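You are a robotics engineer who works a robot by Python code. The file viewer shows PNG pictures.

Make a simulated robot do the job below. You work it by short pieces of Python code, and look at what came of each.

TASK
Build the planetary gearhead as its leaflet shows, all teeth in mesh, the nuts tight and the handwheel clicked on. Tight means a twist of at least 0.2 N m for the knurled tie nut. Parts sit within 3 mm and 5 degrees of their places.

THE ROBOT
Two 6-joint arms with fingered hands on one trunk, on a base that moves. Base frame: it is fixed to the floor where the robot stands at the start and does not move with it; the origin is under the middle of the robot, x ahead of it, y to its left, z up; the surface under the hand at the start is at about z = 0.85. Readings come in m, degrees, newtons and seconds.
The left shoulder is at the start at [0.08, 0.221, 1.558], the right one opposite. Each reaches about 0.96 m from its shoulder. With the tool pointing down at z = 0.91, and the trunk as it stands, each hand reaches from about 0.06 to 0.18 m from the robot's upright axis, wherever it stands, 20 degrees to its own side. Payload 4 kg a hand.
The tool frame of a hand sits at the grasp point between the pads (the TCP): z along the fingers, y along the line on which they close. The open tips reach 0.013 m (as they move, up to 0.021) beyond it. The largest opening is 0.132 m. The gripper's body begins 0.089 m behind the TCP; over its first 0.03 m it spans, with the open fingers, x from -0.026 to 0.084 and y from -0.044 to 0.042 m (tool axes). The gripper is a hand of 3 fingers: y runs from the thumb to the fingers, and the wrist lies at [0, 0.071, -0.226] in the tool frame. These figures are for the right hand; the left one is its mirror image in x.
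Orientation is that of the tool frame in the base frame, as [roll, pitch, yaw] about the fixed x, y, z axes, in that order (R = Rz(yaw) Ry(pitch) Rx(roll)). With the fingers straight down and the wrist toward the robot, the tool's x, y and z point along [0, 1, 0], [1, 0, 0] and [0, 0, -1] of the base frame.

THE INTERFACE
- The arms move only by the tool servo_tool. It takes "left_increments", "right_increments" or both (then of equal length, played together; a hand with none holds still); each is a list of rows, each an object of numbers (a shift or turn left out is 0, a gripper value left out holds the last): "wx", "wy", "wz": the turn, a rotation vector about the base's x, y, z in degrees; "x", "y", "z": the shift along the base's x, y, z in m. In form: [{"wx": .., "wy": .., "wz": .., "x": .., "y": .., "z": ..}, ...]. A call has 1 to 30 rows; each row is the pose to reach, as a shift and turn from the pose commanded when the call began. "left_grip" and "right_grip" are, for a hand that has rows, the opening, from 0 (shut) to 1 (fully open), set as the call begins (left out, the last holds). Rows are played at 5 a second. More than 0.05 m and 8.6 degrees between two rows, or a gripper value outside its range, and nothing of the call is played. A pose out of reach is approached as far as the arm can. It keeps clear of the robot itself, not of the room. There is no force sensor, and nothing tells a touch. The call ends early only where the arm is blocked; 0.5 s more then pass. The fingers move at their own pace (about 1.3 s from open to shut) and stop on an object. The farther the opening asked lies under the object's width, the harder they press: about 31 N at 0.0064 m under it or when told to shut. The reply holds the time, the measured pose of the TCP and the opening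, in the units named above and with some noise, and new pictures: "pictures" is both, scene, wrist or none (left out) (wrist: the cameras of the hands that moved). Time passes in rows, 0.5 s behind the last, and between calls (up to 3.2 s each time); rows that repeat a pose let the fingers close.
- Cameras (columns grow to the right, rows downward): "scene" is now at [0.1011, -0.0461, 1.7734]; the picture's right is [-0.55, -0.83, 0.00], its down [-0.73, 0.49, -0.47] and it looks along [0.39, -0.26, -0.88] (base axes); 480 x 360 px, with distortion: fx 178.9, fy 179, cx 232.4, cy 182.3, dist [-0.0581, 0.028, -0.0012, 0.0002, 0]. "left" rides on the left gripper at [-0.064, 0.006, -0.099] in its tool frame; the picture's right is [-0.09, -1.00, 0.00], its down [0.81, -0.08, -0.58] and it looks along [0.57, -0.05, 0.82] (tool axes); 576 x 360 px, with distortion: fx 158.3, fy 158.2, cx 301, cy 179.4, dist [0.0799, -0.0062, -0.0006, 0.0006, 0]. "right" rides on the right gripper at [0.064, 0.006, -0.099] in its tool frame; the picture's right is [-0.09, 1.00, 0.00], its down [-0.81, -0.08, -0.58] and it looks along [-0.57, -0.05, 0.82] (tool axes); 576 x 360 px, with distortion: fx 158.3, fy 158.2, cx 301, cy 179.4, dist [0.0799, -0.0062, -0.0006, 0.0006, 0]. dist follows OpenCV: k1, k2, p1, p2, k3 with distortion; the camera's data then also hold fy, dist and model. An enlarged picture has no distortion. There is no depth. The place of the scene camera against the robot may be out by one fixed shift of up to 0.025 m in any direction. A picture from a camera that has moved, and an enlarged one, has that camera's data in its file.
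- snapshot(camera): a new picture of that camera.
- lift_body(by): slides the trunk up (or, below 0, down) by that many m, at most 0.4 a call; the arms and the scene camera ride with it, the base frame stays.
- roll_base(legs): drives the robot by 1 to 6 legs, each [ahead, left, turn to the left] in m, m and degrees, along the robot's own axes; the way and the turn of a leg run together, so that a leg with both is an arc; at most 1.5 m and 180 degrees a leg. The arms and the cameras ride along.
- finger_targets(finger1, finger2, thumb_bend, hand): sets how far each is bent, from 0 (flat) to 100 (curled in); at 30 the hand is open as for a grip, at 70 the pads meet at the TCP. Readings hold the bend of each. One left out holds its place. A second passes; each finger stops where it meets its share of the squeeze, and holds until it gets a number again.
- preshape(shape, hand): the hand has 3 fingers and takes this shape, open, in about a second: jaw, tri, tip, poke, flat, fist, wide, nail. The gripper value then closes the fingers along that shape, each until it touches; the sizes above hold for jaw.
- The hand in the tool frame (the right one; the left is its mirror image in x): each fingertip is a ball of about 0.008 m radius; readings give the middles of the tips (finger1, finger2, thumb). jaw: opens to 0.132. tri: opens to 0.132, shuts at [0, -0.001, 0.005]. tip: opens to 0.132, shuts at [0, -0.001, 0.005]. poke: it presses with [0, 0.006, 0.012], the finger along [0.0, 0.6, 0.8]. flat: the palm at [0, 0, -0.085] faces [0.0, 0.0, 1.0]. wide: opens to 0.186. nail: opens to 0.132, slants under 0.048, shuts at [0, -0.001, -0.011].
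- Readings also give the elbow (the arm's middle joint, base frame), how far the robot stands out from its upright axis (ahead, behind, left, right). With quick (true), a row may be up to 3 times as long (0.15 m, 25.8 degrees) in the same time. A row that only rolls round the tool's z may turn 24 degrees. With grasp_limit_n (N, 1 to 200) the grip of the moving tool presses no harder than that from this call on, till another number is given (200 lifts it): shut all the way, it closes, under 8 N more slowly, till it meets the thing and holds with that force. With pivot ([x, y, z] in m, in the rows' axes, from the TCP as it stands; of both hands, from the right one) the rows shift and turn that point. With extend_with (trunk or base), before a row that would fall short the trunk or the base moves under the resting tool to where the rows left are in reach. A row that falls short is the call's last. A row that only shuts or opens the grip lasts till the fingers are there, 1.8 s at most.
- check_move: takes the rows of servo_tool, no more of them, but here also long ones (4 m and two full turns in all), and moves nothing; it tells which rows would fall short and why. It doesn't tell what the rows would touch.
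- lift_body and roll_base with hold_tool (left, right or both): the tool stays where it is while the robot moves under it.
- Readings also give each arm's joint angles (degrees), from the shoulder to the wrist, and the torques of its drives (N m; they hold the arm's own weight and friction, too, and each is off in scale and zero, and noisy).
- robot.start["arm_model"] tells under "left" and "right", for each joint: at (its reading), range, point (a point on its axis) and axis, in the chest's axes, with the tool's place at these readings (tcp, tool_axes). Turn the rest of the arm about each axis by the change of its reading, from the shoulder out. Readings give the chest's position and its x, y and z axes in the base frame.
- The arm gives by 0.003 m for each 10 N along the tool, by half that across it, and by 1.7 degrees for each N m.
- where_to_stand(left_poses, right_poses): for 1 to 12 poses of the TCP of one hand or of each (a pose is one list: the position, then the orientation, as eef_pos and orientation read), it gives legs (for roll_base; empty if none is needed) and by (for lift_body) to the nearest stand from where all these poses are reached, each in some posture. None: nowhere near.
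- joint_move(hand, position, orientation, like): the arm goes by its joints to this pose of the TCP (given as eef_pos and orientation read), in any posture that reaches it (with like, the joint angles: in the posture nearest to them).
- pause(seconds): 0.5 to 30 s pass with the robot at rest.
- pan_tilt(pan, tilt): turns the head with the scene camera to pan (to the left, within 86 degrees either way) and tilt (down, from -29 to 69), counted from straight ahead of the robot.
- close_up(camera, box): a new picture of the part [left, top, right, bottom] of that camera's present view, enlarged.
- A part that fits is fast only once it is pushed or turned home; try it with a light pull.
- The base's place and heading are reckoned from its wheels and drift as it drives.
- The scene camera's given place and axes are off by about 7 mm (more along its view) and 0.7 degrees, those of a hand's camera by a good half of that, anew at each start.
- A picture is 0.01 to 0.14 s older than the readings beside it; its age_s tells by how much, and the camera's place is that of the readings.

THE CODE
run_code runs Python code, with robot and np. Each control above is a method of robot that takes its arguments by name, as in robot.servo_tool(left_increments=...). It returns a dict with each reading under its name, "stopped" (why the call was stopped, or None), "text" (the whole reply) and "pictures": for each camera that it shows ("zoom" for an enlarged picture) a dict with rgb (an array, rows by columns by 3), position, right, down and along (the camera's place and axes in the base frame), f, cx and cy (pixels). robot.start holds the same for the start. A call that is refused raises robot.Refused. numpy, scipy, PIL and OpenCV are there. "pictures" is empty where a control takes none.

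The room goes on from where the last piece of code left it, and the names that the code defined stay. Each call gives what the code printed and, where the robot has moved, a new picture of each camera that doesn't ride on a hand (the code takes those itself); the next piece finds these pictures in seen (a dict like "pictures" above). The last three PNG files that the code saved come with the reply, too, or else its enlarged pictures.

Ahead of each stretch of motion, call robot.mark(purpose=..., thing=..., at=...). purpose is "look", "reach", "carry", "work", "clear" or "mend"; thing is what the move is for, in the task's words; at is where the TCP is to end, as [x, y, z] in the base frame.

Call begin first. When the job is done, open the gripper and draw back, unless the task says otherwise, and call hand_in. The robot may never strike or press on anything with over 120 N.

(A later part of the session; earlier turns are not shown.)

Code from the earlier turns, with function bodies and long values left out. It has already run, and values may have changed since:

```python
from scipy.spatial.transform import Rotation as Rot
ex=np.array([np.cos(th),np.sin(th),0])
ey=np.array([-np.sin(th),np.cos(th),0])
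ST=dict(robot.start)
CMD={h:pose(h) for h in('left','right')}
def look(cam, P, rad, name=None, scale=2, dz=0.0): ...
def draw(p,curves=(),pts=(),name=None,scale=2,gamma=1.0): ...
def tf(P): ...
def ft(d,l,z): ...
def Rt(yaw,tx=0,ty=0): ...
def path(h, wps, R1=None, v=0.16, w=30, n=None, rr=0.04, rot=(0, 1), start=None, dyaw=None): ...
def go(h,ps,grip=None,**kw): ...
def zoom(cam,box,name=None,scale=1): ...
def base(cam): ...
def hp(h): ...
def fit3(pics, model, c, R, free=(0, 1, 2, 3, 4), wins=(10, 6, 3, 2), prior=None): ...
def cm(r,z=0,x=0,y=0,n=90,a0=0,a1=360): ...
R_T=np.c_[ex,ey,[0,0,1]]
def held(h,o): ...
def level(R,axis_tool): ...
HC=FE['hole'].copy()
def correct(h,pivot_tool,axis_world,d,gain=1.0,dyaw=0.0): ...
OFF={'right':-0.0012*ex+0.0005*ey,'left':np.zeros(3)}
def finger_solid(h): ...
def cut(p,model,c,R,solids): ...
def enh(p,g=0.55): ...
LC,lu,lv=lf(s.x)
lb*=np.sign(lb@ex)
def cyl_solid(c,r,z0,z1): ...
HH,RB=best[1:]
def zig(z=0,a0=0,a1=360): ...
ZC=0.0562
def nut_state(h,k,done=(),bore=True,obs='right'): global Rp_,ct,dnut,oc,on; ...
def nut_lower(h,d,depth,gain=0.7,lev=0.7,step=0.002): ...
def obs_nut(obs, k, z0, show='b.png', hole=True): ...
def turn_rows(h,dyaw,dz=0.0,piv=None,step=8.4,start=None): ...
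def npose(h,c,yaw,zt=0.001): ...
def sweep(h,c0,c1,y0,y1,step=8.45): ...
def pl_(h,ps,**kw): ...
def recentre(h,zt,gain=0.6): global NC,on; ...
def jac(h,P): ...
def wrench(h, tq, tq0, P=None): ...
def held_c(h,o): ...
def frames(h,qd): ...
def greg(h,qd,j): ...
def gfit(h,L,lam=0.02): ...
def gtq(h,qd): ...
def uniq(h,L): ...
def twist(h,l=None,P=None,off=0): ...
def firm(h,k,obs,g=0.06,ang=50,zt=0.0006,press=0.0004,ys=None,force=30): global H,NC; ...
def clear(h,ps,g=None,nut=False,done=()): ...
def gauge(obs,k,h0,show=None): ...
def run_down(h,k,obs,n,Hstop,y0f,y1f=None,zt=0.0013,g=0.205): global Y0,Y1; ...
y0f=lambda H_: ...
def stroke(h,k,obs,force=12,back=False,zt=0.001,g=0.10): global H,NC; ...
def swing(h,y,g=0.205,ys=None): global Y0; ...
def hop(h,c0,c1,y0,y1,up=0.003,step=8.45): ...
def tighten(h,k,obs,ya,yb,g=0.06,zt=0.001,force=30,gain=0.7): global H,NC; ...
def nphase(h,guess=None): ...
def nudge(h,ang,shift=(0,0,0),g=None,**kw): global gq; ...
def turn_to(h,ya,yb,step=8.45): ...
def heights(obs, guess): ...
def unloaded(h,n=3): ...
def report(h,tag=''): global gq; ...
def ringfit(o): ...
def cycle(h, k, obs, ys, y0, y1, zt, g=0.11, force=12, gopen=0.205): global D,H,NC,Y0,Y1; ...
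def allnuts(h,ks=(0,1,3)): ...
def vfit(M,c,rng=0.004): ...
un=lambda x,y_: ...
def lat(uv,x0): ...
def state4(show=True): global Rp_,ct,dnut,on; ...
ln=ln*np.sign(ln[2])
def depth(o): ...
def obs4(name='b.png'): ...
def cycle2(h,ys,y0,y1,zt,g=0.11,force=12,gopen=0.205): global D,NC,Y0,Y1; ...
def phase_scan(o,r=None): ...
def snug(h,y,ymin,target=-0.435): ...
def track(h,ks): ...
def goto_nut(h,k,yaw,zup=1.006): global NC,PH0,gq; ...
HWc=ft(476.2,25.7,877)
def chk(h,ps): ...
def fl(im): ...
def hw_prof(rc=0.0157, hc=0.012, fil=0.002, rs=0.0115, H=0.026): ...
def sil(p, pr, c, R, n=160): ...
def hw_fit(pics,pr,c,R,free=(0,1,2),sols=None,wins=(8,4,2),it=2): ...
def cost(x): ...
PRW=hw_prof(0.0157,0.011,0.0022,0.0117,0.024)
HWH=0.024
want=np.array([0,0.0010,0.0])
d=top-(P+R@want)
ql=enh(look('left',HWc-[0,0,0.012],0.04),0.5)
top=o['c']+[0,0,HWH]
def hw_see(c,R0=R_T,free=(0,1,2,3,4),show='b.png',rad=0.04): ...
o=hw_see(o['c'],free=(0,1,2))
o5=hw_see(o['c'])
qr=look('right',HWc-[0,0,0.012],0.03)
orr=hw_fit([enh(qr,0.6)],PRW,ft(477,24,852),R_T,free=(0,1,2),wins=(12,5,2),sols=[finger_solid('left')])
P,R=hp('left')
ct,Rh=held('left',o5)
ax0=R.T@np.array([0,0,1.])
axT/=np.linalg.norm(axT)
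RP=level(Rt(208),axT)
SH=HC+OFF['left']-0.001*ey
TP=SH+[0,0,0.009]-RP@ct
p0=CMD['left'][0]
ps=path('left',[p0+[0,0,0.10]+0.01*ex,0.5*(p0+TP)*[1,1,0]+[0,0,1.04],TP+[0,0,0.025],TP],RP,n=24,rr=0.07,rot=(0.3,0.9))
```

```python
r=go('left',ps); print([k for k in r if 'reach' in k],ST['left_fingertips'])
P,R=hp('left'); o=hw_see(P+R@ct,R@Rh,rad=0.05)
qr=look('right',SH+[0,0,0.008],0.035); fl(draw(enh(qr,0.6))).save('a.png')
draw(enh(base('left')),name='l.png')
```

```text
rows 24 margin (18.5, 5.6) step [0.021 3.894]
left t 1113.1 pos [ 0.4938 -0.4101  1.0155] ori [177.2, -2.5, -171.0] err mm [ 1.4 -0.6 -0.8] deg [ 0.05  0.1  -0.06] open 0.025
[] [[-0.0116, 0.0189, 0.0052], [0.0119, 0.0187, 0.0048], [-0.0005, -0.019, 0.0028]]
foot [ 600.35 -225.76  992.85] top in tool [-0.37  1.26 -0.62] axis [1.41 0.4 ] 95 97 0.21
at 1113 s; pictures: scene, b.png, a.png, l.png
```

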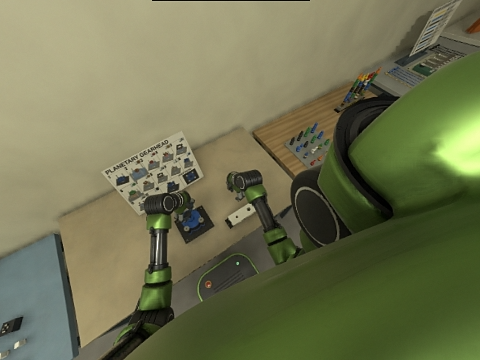

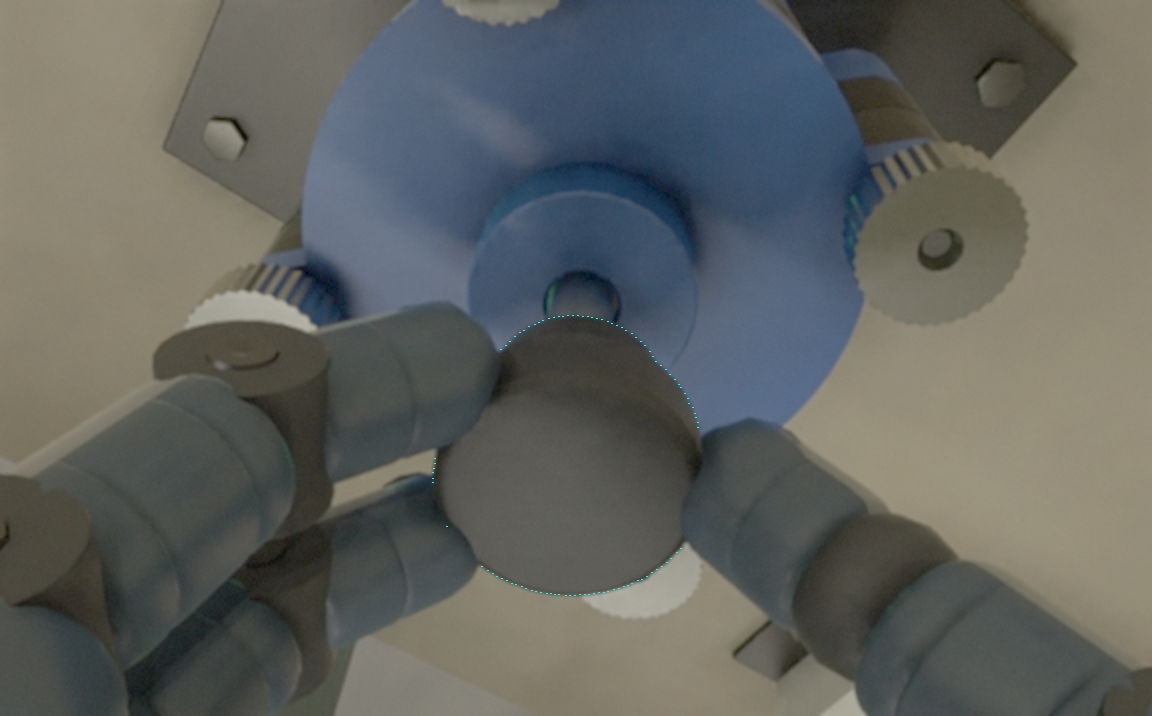

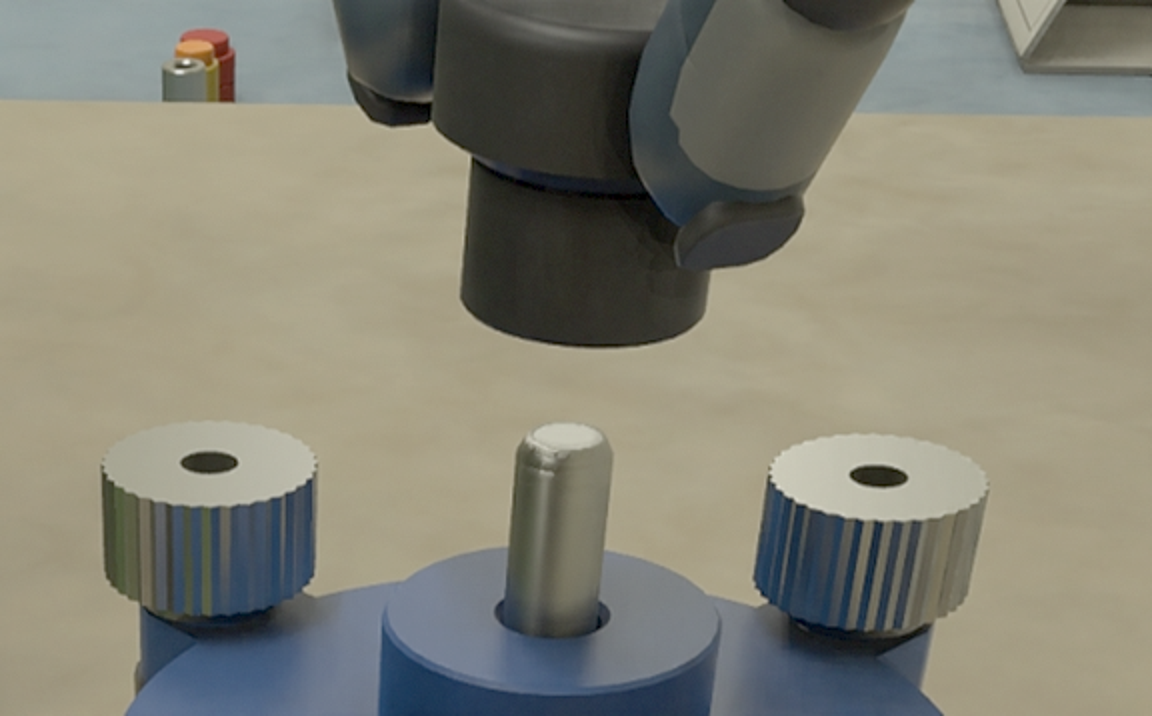

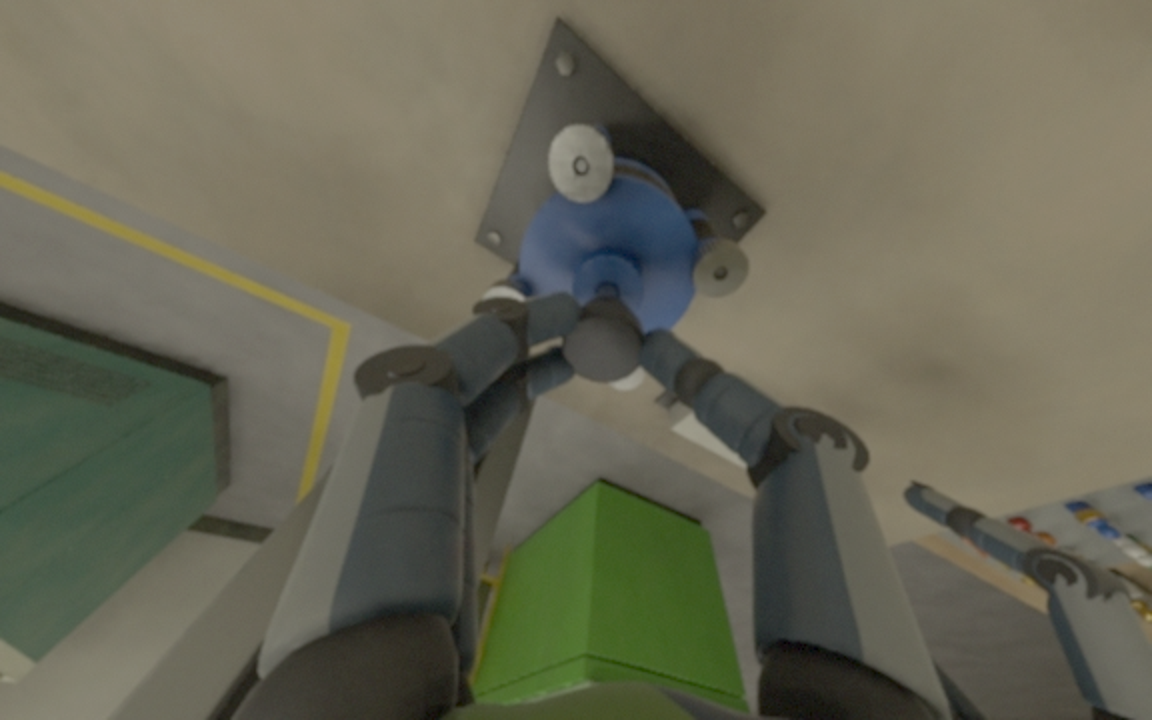

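```python
print(HH,ZC)
HUBT=HC+[0,0,ZC+HH]; print(tf(HUBT))
def hub_model(with_top=True):
    M=[(cm(0.018,0,n=120),0),(cm(0.006,0,n=40),0)]
    if with_top: M+=[(cm(0.00355,0.0304-HH,n=30),0)]
    return M
def shaft_lines(p,c,z0=0.002,z1=0.014,r=0.005):
    v=(c-p['position'])*[1,1,0]; v/=np.linalg.norm(v); s=np.cross([0,0,1.],v); z=np.linspace(z0,z1,24)[:,None]*[0,0,1.]
    return [(s*r+z,0),(-s*r+z,0)]
def hw_solid(c,R):
    def f(Q):
        L=(Q-c)@R; r=np.hypot(L[...,0],L[...,1]); z=L[...,2]
        return ((r<0.0122)&(z>-0.0005)&(z<0.0135))|((r<0.0162)&(z>=0.0125)&(z<0.0245))
    return f
def rel(c,R0,show=True,top=True,z1=0.014):
    pics=[]; cur=[]
    for hh,g,rad,dz in (('left',0.5,0.045,0.018),('right',0.6,0.035,0.018)):
        q=enh(look(hh,HUBT+[0,0,dz],rad),g); c0=HUBT+OFF[hh]+[0,0,-0.001]
        sols=[finger_solid('left'),hw_solid(c,R0)]
        M=cut(q,hub_model(top and hh=='right')[:1]+hub_model(top and hh=='right')[2:],c0,R_T,sols+[cyl_solid(c0,0.0052,0.0005,0.0158)])+cut(q,hub_model()[1:2],c0,R_T,sols+[cyl_solid(c0,0.0052,0.0003,0.0158)])
        if hh=='right' and z1>0.004: M+=shaft_lines(q,c0,z1=z1)
        best=None
        for dx in (-.0015,0,.0015):
            for dz_ in (-.0015,0,.0015):
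                oc=fit3([q],M,c0+dx*ex+[0,0,dz_],R_T,free=(0,1,2),wins=(8,4,2))
                if best is None or oc['n']>best['n']: best=oc
        oc=best; sh=HUBT-oc['c']; v=oc['c']-q['position']; v/=np.linalg.norm(v)
        if hh=='right': sh=sh-v*(sh@v)      # its range is not measured well
        print(hh,'hub top',tf(oc['c']),oc['n'],oc['N'],round(oc['rms'],2))
        q=dict(q); q['position']=np.array(q['position'])+sh; pics.append(q); cur.append([C+sh for C in oc['curves']])
        if hh=='left': shl=sh
    fs=finger_solid('left'); sol=[lambda Q:fs(Q-shl)]
    o=hw_fit(pics,PRW,c+shl,R0,free=(0,1,2,3,4),wins=(14,8,4,2),sols=sol)
    d=tf(o['c'])-tf(HUBT); ax=o['R'][:,2]
    print('foot off hub top (ahead,left,up)',d.round(2),'tilt toward (ahead,left)',np.degrees([ax@ex,ax@ey]).round(2),o['n'],o['N'],round(o['rms'],2))
    if show:
        draw(pics[0],[o['curves'][0]]+cur[0],name='b.png'); fl(draw(pics[1],[o['curves'][1]]+cur[1])).save('a.png')
    o['d']=o['c']-HUBT; o['cl']=o['c']-shl
    return o
orl=rel(o['c'],o['R'])
```

```text
0.013500000000000002 0.0562
[ 598.08 -224.76  966.69]
left hub top [ 599.85 -225.75  964.51] 75 88 0.31
right hub top [ 599.61 -213.65  962.72] 131 210 0.32
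foot off hub top (ahead,left,up) [-0.21  0.06 27.47] tilt toward (ahead,left) [ 1.69 -1.86] 108 147 0.32
at 1113 s; pictures: b.png, a.png
```

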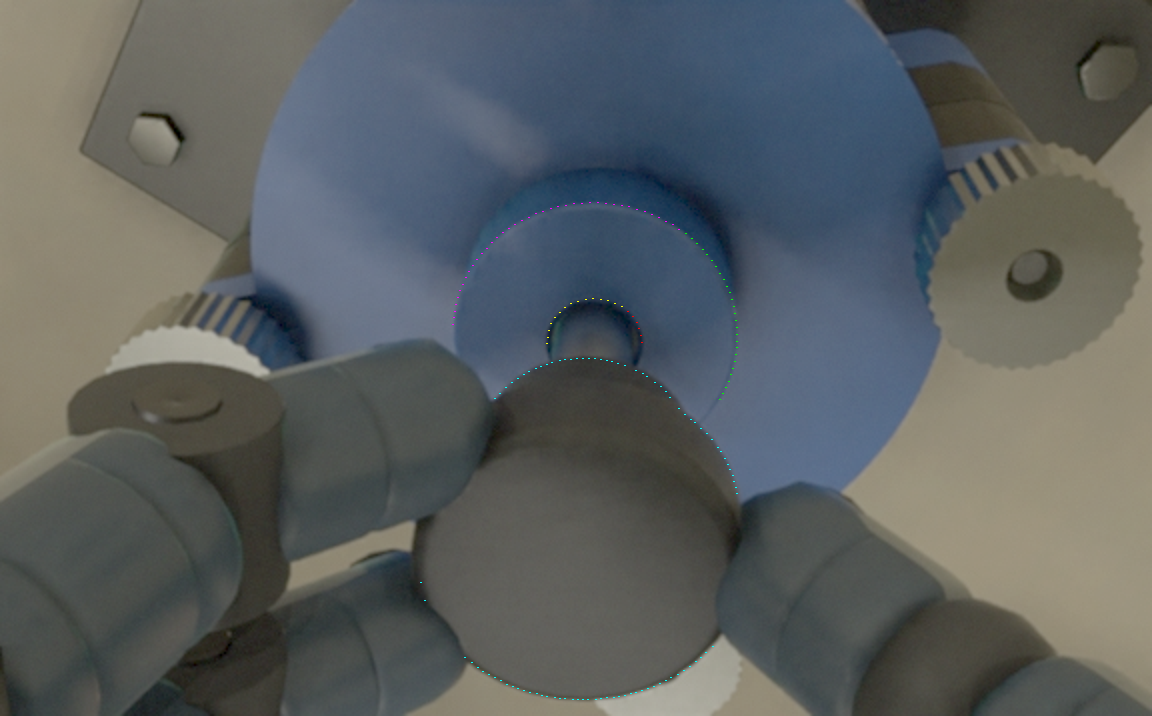

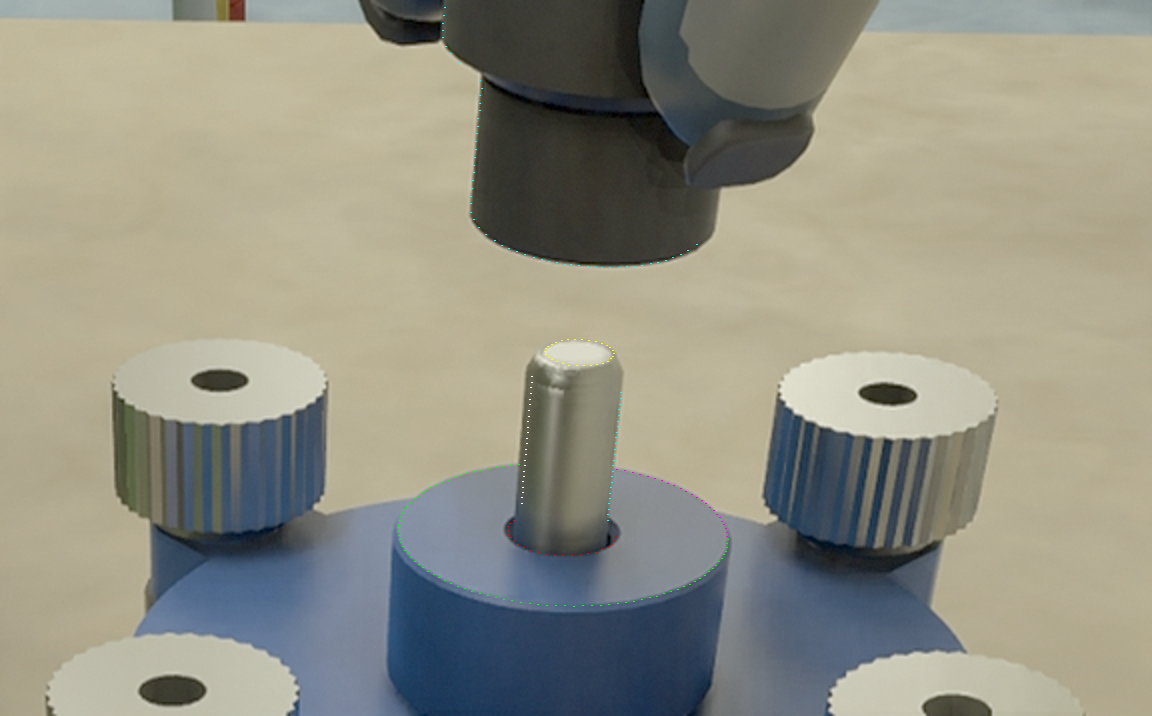

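```python
qL=enh(look('left',o['c']+[0,0,0.012],0.03),0.5); qR=enh(look('right',o['c']+[0,0,0.012],0.03),0.6)
fs=[finger_solid('left')]
for t0 in ((0,0),(2,-2),(2,2),(-2,0)):
    R0=Rot.from_rotvec(np.radians(t0[0])*ey-np.radians(t0[1])*ex).as_matrix()@R_T
    a_=hw_fit([qL],PRW,o['c'],R0,free=(0,1,2,3,4),wins=(12,6,3,2),sols=fs); ax=a_['R'][:,2]
    print('L',tf(a_['c']),np.degrees([ax@ex,ax@ey]).round(2),a_['n'],a_['N'],round(a_['rms'],2))
    b_=hw_fit([qR],PRW,o['c']+[0,0,0.001],R0,free=(0,1,2,3,4),wins=(16,8,3,2),sols=fs); ax=b_['R'][:,2]
    print('R',tf(b_['c']),np.degrees([ax@ex,ax@ey]).round(2),b_['n'],b_['N'],round(b_['rms'],2))
draw(qL,a_['curves'],name='b.png'); fl(draw(qR,b_['curves'])).save('a.png')
```

```text
L [ 600.5  -225.75  993.1 ] [1.19 0.79] 92 95 0.25
R [ 598.63 -229.87  995.47] [1.38 2.37] 87 92 0.33
L [ 600.52 -225.75  993.11] [1.18 0.83] 92 95 0.25
R [ 598.64 -229.62  995.41] [1.32 2.28] 87 91 0.34
L [ 600.5  -225.75  993.1 ] [1.2  0.79] 92 95 0.26
R [ 598.65 -229.23  995.31] [1.3  2.18] 83 90 0.32
L [ 600.51 -225.75  993.1 ] [1.17 0.75] 92 96 0.26
R [ 598.64 -229.88  995.47] [1.31 2.38] 87 91 0.35
at 1113 s; pictures: b.png, a.png
```

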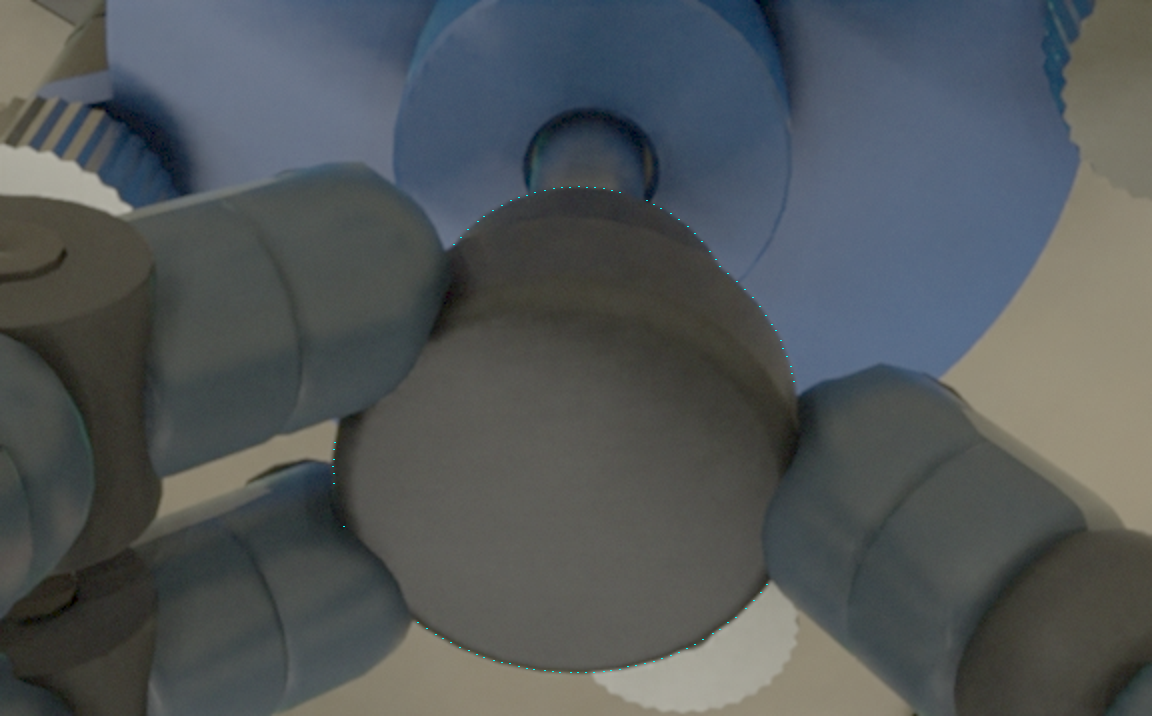

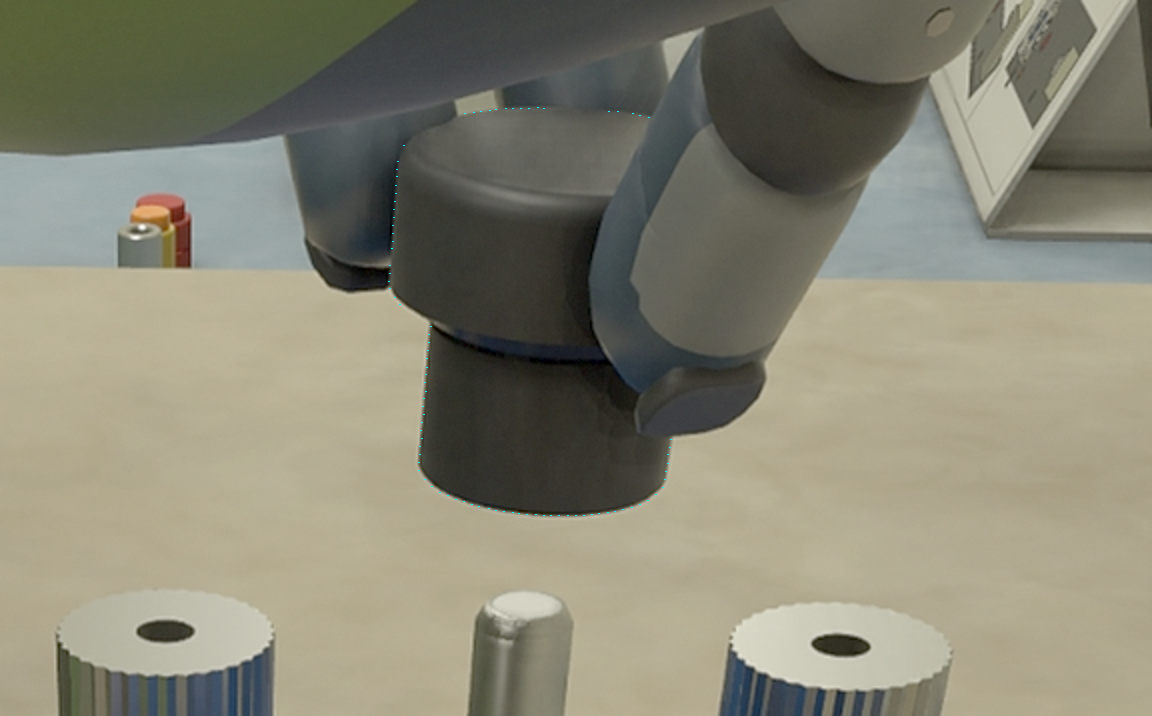

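```python
def rel2(c,R0,show=True,top=True,z1=0.014):
    out={}; A=[]; B=[]
    for hh,g,rad,dz in (('left',0.5,0.04,0.018),('right',0.6,0.035,0.018)):
        q=enh(look(hh,HUBT+[0,0,dz],rad),g); c0=HUBT+np.array({'left':[0.0013,-0.0015,-0.002],'right':[0,0,0]}[hh])
        sols=[finger_solid('left'),hw_solid(c,R0)]; hm=hub_model(top and hh=='right')
        M=cut(q,hm[:1]+hm[2:],c0,R_T,sols+[cyl_solid(c0,0.0052,0.0005,0.0158)])+cut(q,hm[1:2],c0,R_T,sols+[cyl_solid(c0,0.0052,0.0003,0.0158)])
        if hh=='right' and z1>0.004: M+=shaft_lines(q,c0,z1=z1,r=0.0048)
        oc=max((fit3([q],M,c0+dx*ex+[0,0,dz_],R_T,free=(0,1,2) if hh=='left' else (0,2),wins=(8,4,2)) for dx in (-.0015,0,.0015) for dz_ in (-.0015,0,.0015)),key=lambda x:x['n'])
        if hh=='left': ow=hw_fit([q],PRW,c,R0,free=(0,1,2,3,4),wins=(12,6,3,2),sols=[finger_solid('left')]); dl=ow['c']-oc['c']; out['o']=ow
        else:
            ow=max((hw_fit([q],PRW,oc['c']+dl*[1,1,1]+[0,0,e_],out['o']['R'],free=(0,2),wins=(14,8,3,2),sols=[finger_solid('left')]) for e_ in (-0.002,0)),key=lambda x:x['n']); out['z']=(ow['c']-oc['c'])[2]
        v=(oc['c']-q['position'])*[1,1,0]; v/=np.linalg.norm(v); s=np.cross([0,0,1.],v); A.append(s[:2]); B.append(s@(ow['c']-oc['c']))
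        print(hh,'hub',tf(oc['c']),oc['n'],'foot-hub',(tf(ow['c'])-tf(oc['c'])).round(2),ow['n'],ow['N'])
        if show:
            im=draw(q,ow['curves']+oc['curves']); (im if hh=='left' else fl(im)).save('b.png' if hh=='left' else 'a.png')
    d=np.r_[np.linalg.solve(np.array(A),np.array(B)),0]; ax=out['o']['R'][:,2]; P,R=hp('left'); out['d']=d; out['ax']=ax; out['ct'],out['Rh']=held('left',out['o'])
    print('off (ahead,left)',(1e3*np.array([d@ex,d@ey])).round(2),'foot over hub',round(out['z']*1e3,2),'tilt',np.degrees([ax@ex,ax@ey]).round(2),'top in tool',(1e3*(out['ct']+out['Rh'][:,2]*HWH)).round(2),'F',twist('left')[:3].round(1))
    return out
m=rel2(a_['c'],a_['R'],show=False)
ax=m['ax']; p1,R1=correct('left',m['ct'],ax,-0.8*m['d']+[0,0,-(m['z']-0.0205)],gain=0.9)
print((p1-CMD['left'][0])*1e3)
```

```text
left hub [ 599.75 -225.82  964.25] 82 foot-hub [ 0.75  0.08 28.89] 69 77
right hub [ 599.02 -224.43  966.55] 128 foot-hub [-0.19 -0.25 27.43] 49 55
off (ahead,left) [-0.2  -0.46] foot over hub 27.43 tilt [1.29 1.08] top in tool [-0.57  1.29 -0.92] F [0.2 0.3 0.6]
[-0.2984984   0.07966058 -6.94376484]
at 1113 s; pictures: 2282_zoom.png, 2283_zoom.png
```

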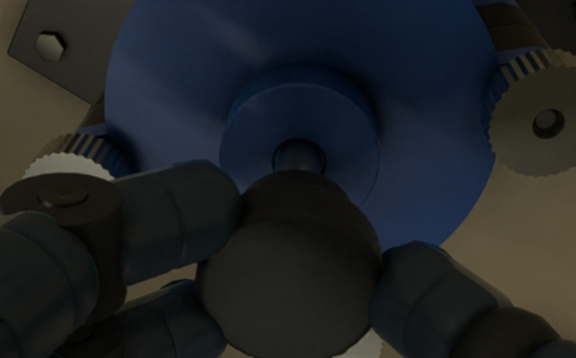

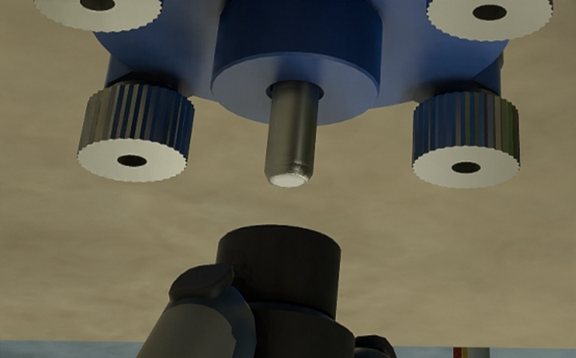

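```python
go('left',path('left',[p1],R1,n=4))
P,R=hp('left'); m=rel2(P+R@m['ct'],R@m['Rh'])
```

```text
rows 4 margin (24.7, 0.9) step [0.002 0.506]
left t 1114.2 pos [ 0.4926 -0.4093  1.0089] ori [176.7, -1.2, -170.9] err mm [ 0.5  0.1 -0.4] deg [0.21 0.31 0.03] open 0.0249
left hub [ 598.88 -225.51  964.54] 73 foot-hub [ 0.24  0.19 21.9 ] 96 103
right hub [ 598.68 -225.07  965.9 ] 118 foot-hub [-0.7  -0.13 20.61] 63 69
off (ahead,left) [-0.71 -0.34] foot over hub 20.61 tilt [ 0.69 -1.78] top in tool [-0.43  0.44 -0.73] F [ 0.2  0.1 -0.4]
at 1114 s; pictures: scene, b.png, a.png
```

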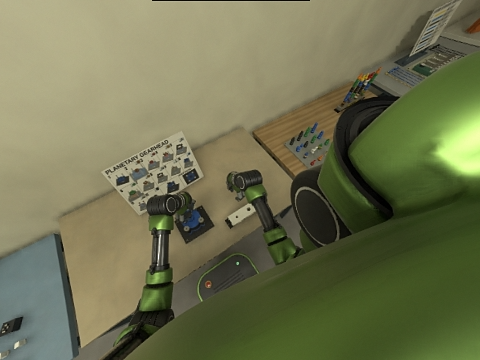

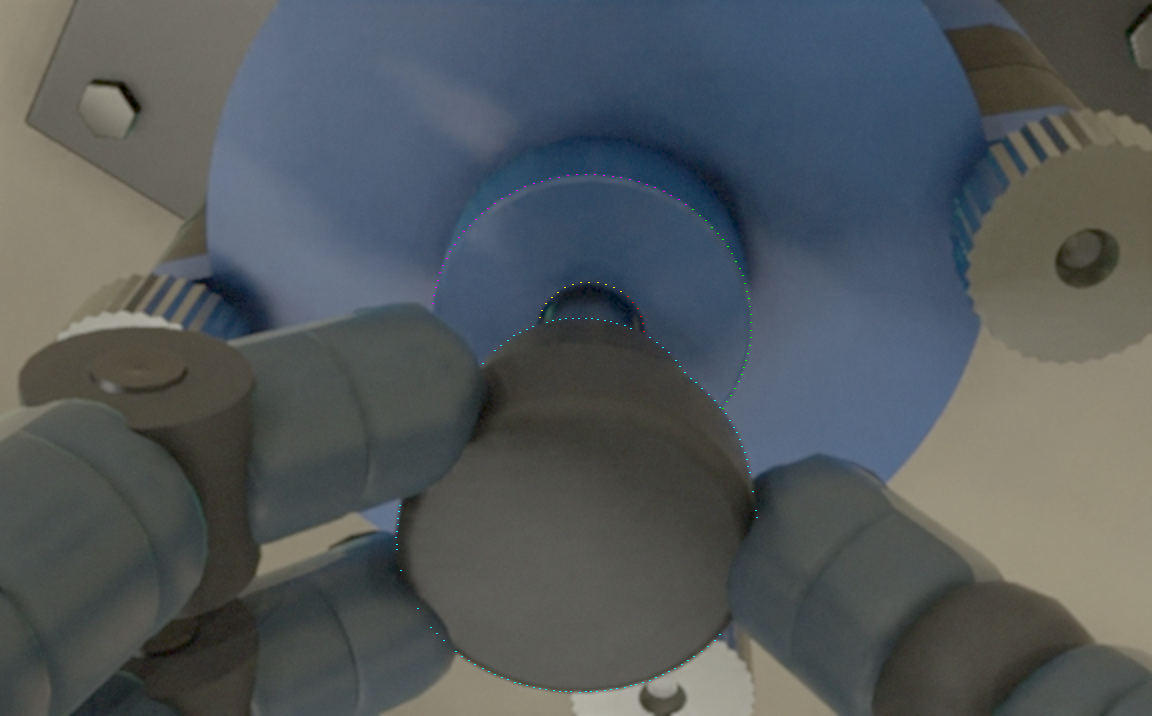

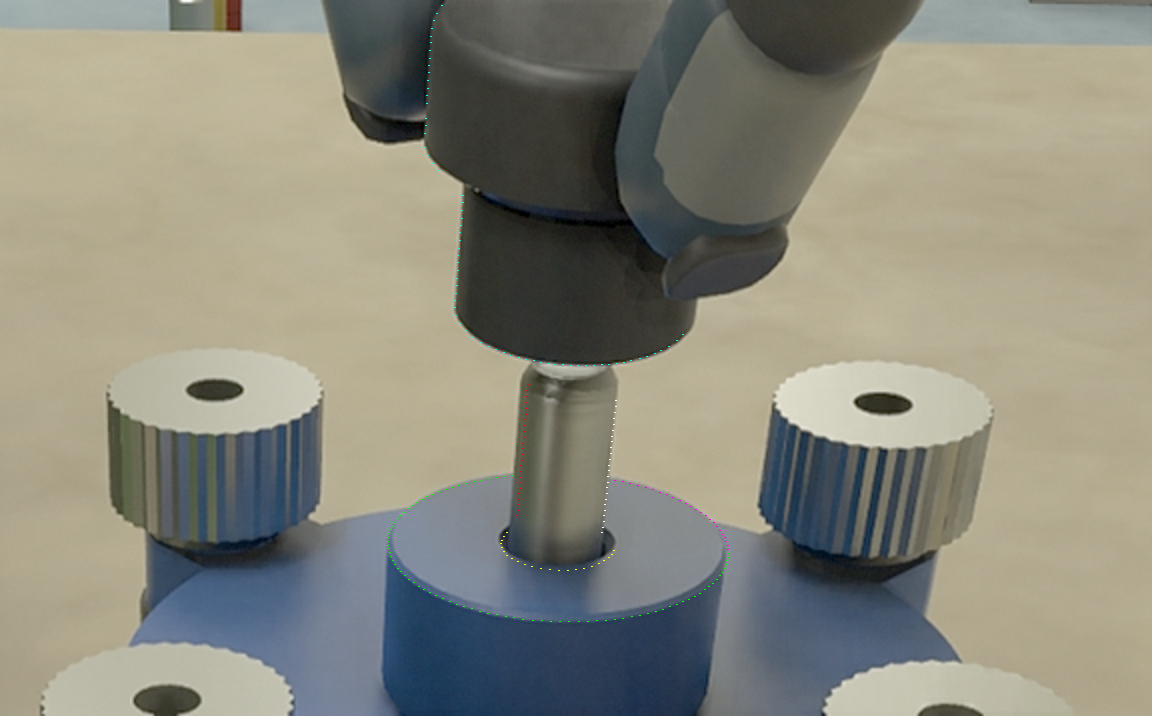

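```python
robot.mark(purpose='work',thing='handwheel',at=[float(x) for x in CMD['left'][0]-[0,0,0.02]])
go('left',path('left',[CMD['left'][0]+0.0002*ex+0.0001*ey-[0,0,0.0105]],n=5))
P,R=hp('left'); m=rel2(P+R@m['ct'],R@m['Rh'],top=False,z1=0.005); print(twist('left').round(2),ST['left_fingertips'])
```

```text
rows 5 margin (24.8, 1.0) step [0.003 0.   ]
left t 1115.6 pos [ 0.4921 -0.4108  0.9982] ori [176.7, -1.2, -170.9] err mm [-0.2 -1.4 -0.6] deg [0.21 0.31 0.03] open 0.0245
left hub [ 599.09 -226.79  963.97] 55 foot-hub [ 0.    0.35 11.13] 75 105
right hub [ 598.6  -225.1   965.84] 106 foot-hub [-0.21  0.28 10.84] 40 54
off (ahead,left) [-0.21  0.23] foot over hub 10.84 tilt [-1.37 -7.71] top in tool [ 1.35 -0.8   0.27] F [-0.1 -0.4 -0.7]
[-0.06 -0.42 -0.71  0.01  0.    0.07] [[-0.0118, 0.0175, 0.0042], [0.0119, 0.0197, 0.0042], [0.0002, -0.0201, 0.0027]]
at 1116 s; pictures: scene, b.png, a.png
```

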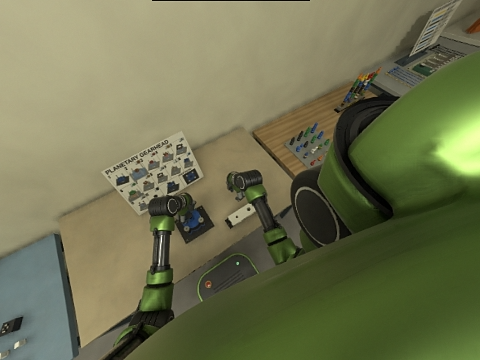

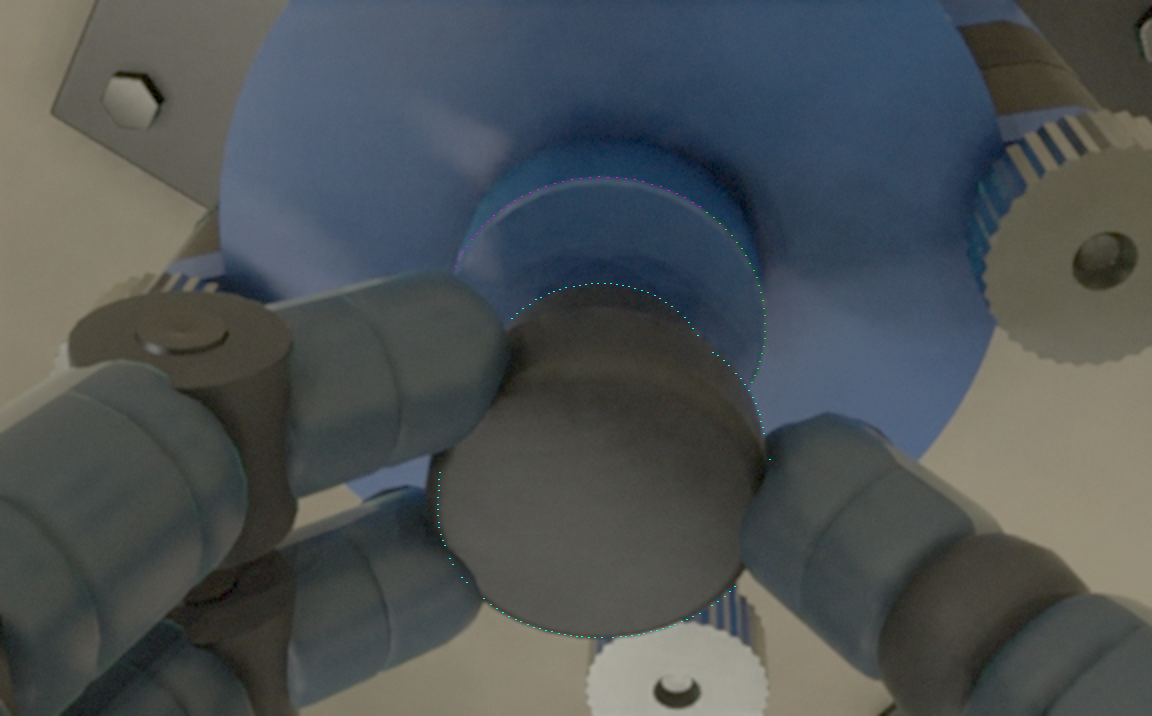

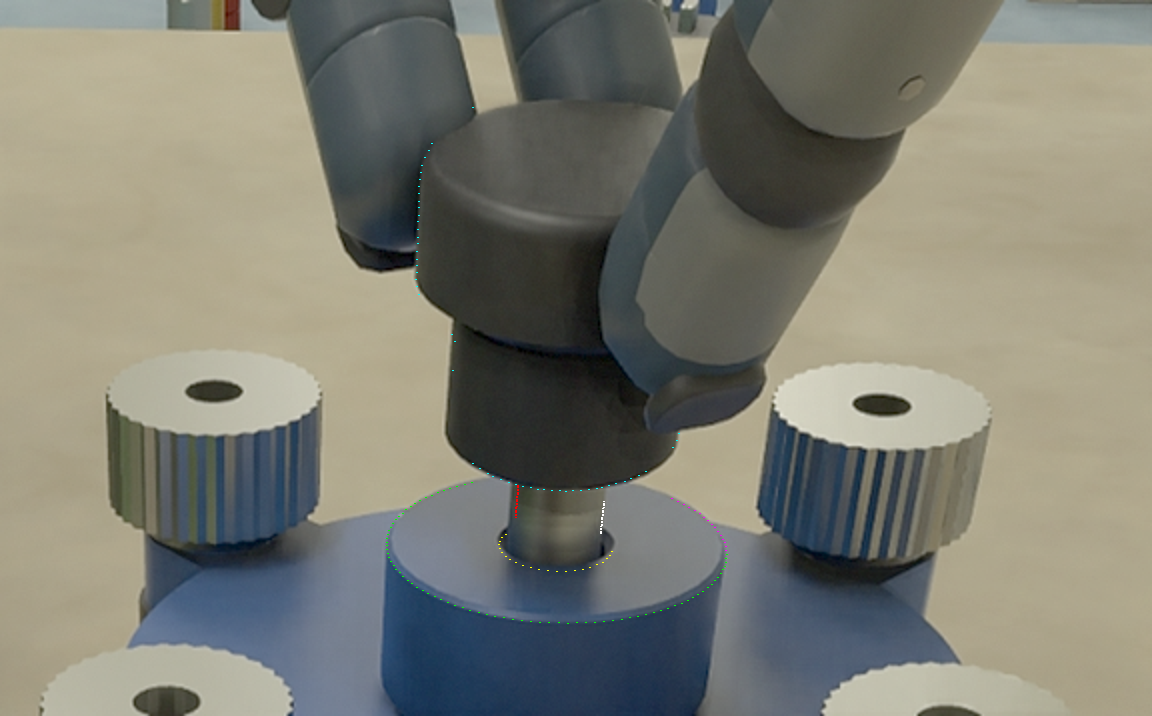

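```python
def gap(z0,show='a.png',sols=None):
    q=enh(look('right',HUBT+[0,0,0.012],0.03),0.6); c0=HUBT.copy(); c=HUBT+[0,0,z0]; sols=[finger_solid('left')] if sols is None else sols
    M=cut(q,[(cm(0.018,0,n=120),0)],c0,R_T,sols+[hw_solid(c,R_T)])
    oc=max((fit3([q],M,c0+dx*ex+[0,0,dz_],R_T,free=(0,2),wins=(8,4,2)) for dx in (-.0015,0,.0015) for dz_ in (-.0015,0,.0015)),key=lambda x:x['n'])
    ow=max((hw_fit([q],PRW,oc['c']+[0,0,z0+e_],R_T,free=(0,2),wins=(12,6,3,2),sols=sols) for e_ in (-0.002,0,0.002)),key=lambda x:x['n'])
    if show: fl(draw(q,ow['curves']+oc['curves'])).save(show)
    g=(ow['c']-oc['c']); P,R=hp('left')
    print('t',ST['time'],'gap',round(g[2]*1e3,2),'across',round(g@ex*1e3,2),ow['n'],oc['n'],'TCP z',round(P[2]*1e3,1),'cmd',round(CMD['left'][0][2]*1e3,1),'F',twist('left').round(2),ST['left_fingertips'])
    return g[2]
g0=gap(0.0102,show=None)
go('left',path('left',[CMD['left'][0]+0.0005*ey-[0,0,0.008]],n=5))
g1=gap(0.003)
```

```text
t 1115.6 gap 9.65 across -0.63 55 79 TCP z 999.2 cmd 998.8 F [-0.06 -0.42 -0.71  0.01  0.    0.07] [[-0.0118, 0.0175, 0.0042], [0.0119, 0.0197, 0.0042], [0.0002, -0.0201, 0.0027]]
rows 5 margin (25.4, 0.9) step [0.002 0.   ]
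left t 1117.1 pos [ 0.4916 -0.4104  0.9926] ori [176.8, -1.1, -171.0] err mm [-0.9 -1.5  1.8] deg [ 0.13  0.2  -0.07] open 0.0249
t 1117.1 gap 4.79 across -0.18 62 77 TCP z 992.9 cmd 990.8 F [-0.18 -0.26 -5.34  0.    0.   -0.  ] [[-0.0112, 0.0186, 0.0056], [0.0119, 0.0197, 0.0042], [-0.0002, -0.019, 0.0024]]
at 1117 s; pictures: scene, a.png
```

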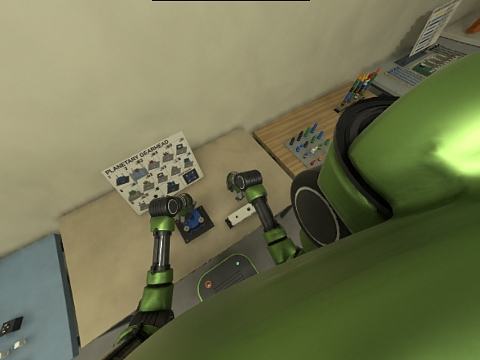

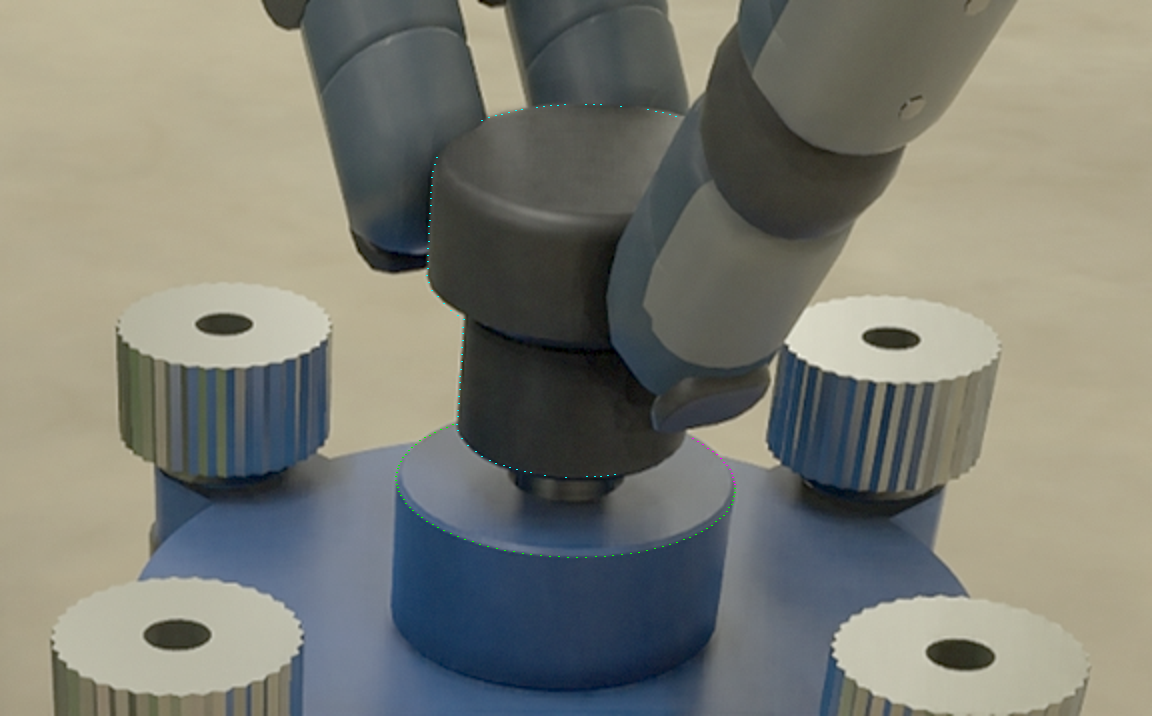

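```python
go('left',path('left',[CMD['left'][0]-[0,0,0.005]],n=4))
g2=gap(0.003)
```

```text
rows 4 margin (26.1, 0.9) step [0.002 0.   ]
left t 1118.6 pos [ 0.4933 -0.4115  0.9913] ori [176.9, -0.9, -170.9] err mm [ 0.8 -2.6  5.5] deg [ 0.06 -0.01  0.03] open 0.0262
t 1118.6 gap 4.54 across -0.02 69 75 TCP z 992.3 cmd 985.8 F [  1.09  -2.27 -15.58   0.    -0.     0.03] [[-0.0116, 0.0193, 0.0043], [0.0119, 0.0197, 0.0042], [-0.0002, -0.019, 0.0024]]
at 1119 s; pictures: scene, a.png
```

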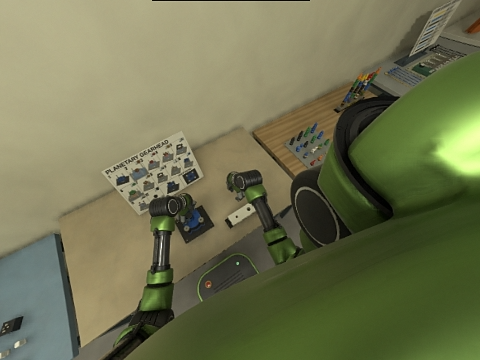

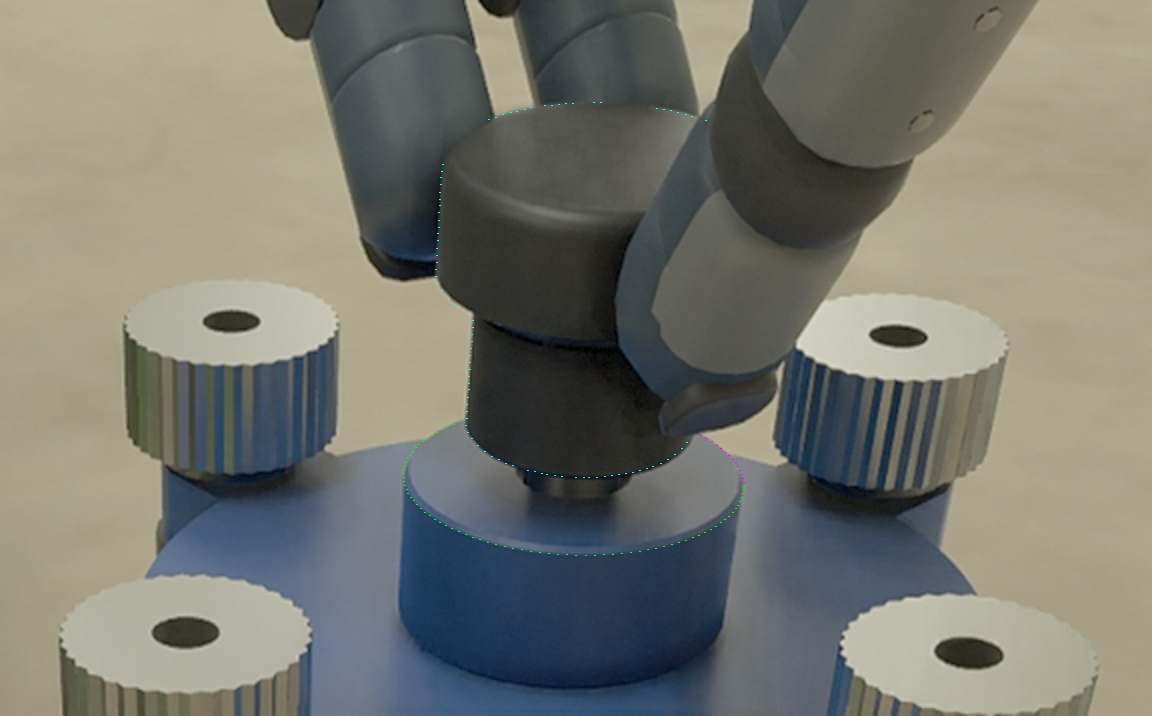

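```python
z=zoom('right',[125,225,185,262.5]); fl(draw(enh(z,0.6),scale=2)).save('c.png'); zl12=z
bs=base('scene'); zs=zoom('scene',[160,145,220,190]); draw(enh(zs,0.7),scale=2).save('s.png')
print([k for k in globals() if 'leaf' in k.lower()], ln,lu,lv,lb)
```

```text
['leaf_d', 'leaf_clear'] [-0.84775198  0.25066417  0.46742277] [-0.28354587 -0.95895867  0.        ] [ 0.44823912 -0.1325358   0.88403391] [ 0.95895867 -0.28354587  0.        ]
at 1119 s; pictures: c.png, s.png
```

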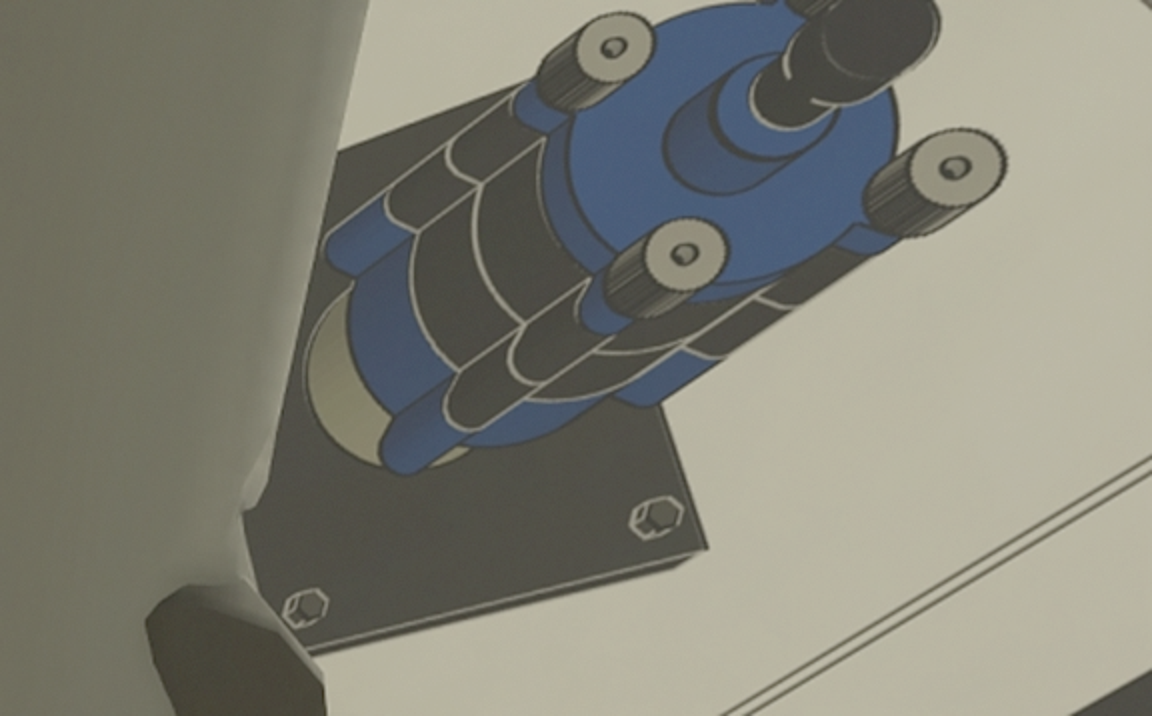

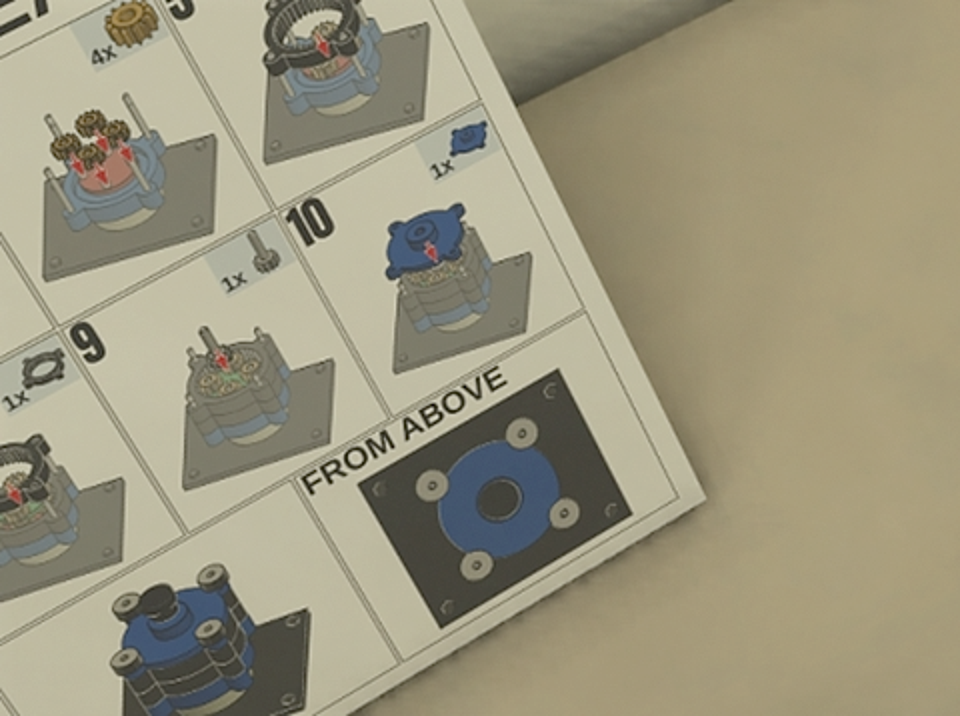

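```python
go('left',path('left',[CMD['left'][0]-[0,0,0.0045]+0.0005*ey],n=4))
g3=gap(0.004)
```

```text
rows 4 margin (26.3, 1.5) step [0.002 0.   ]
left t 1120.1 pos [ 0.4937 -0.4116  0.9904] ori [176.8, -0.8, -170.9] err mm [ 1.1 -3.1  9.1] deg [ 0.17 -0.1   0.03] open 0.0272
t 1120.1 gap 4.69 across -0.42 75 77 TCP z 991.1 cmd 981.3 F [ 3.700e-01 -1.420e+00 -2.163e+01 -0.000e+00 -2.000e-02  4.000e-02] [[-0.0117, 0.0194, 0.0038], [0.0124, 0.0204, 0.0037], [-0.0002, -0.0168, 0.0019]]
at 1120 s; pictures: scene, a.png
```

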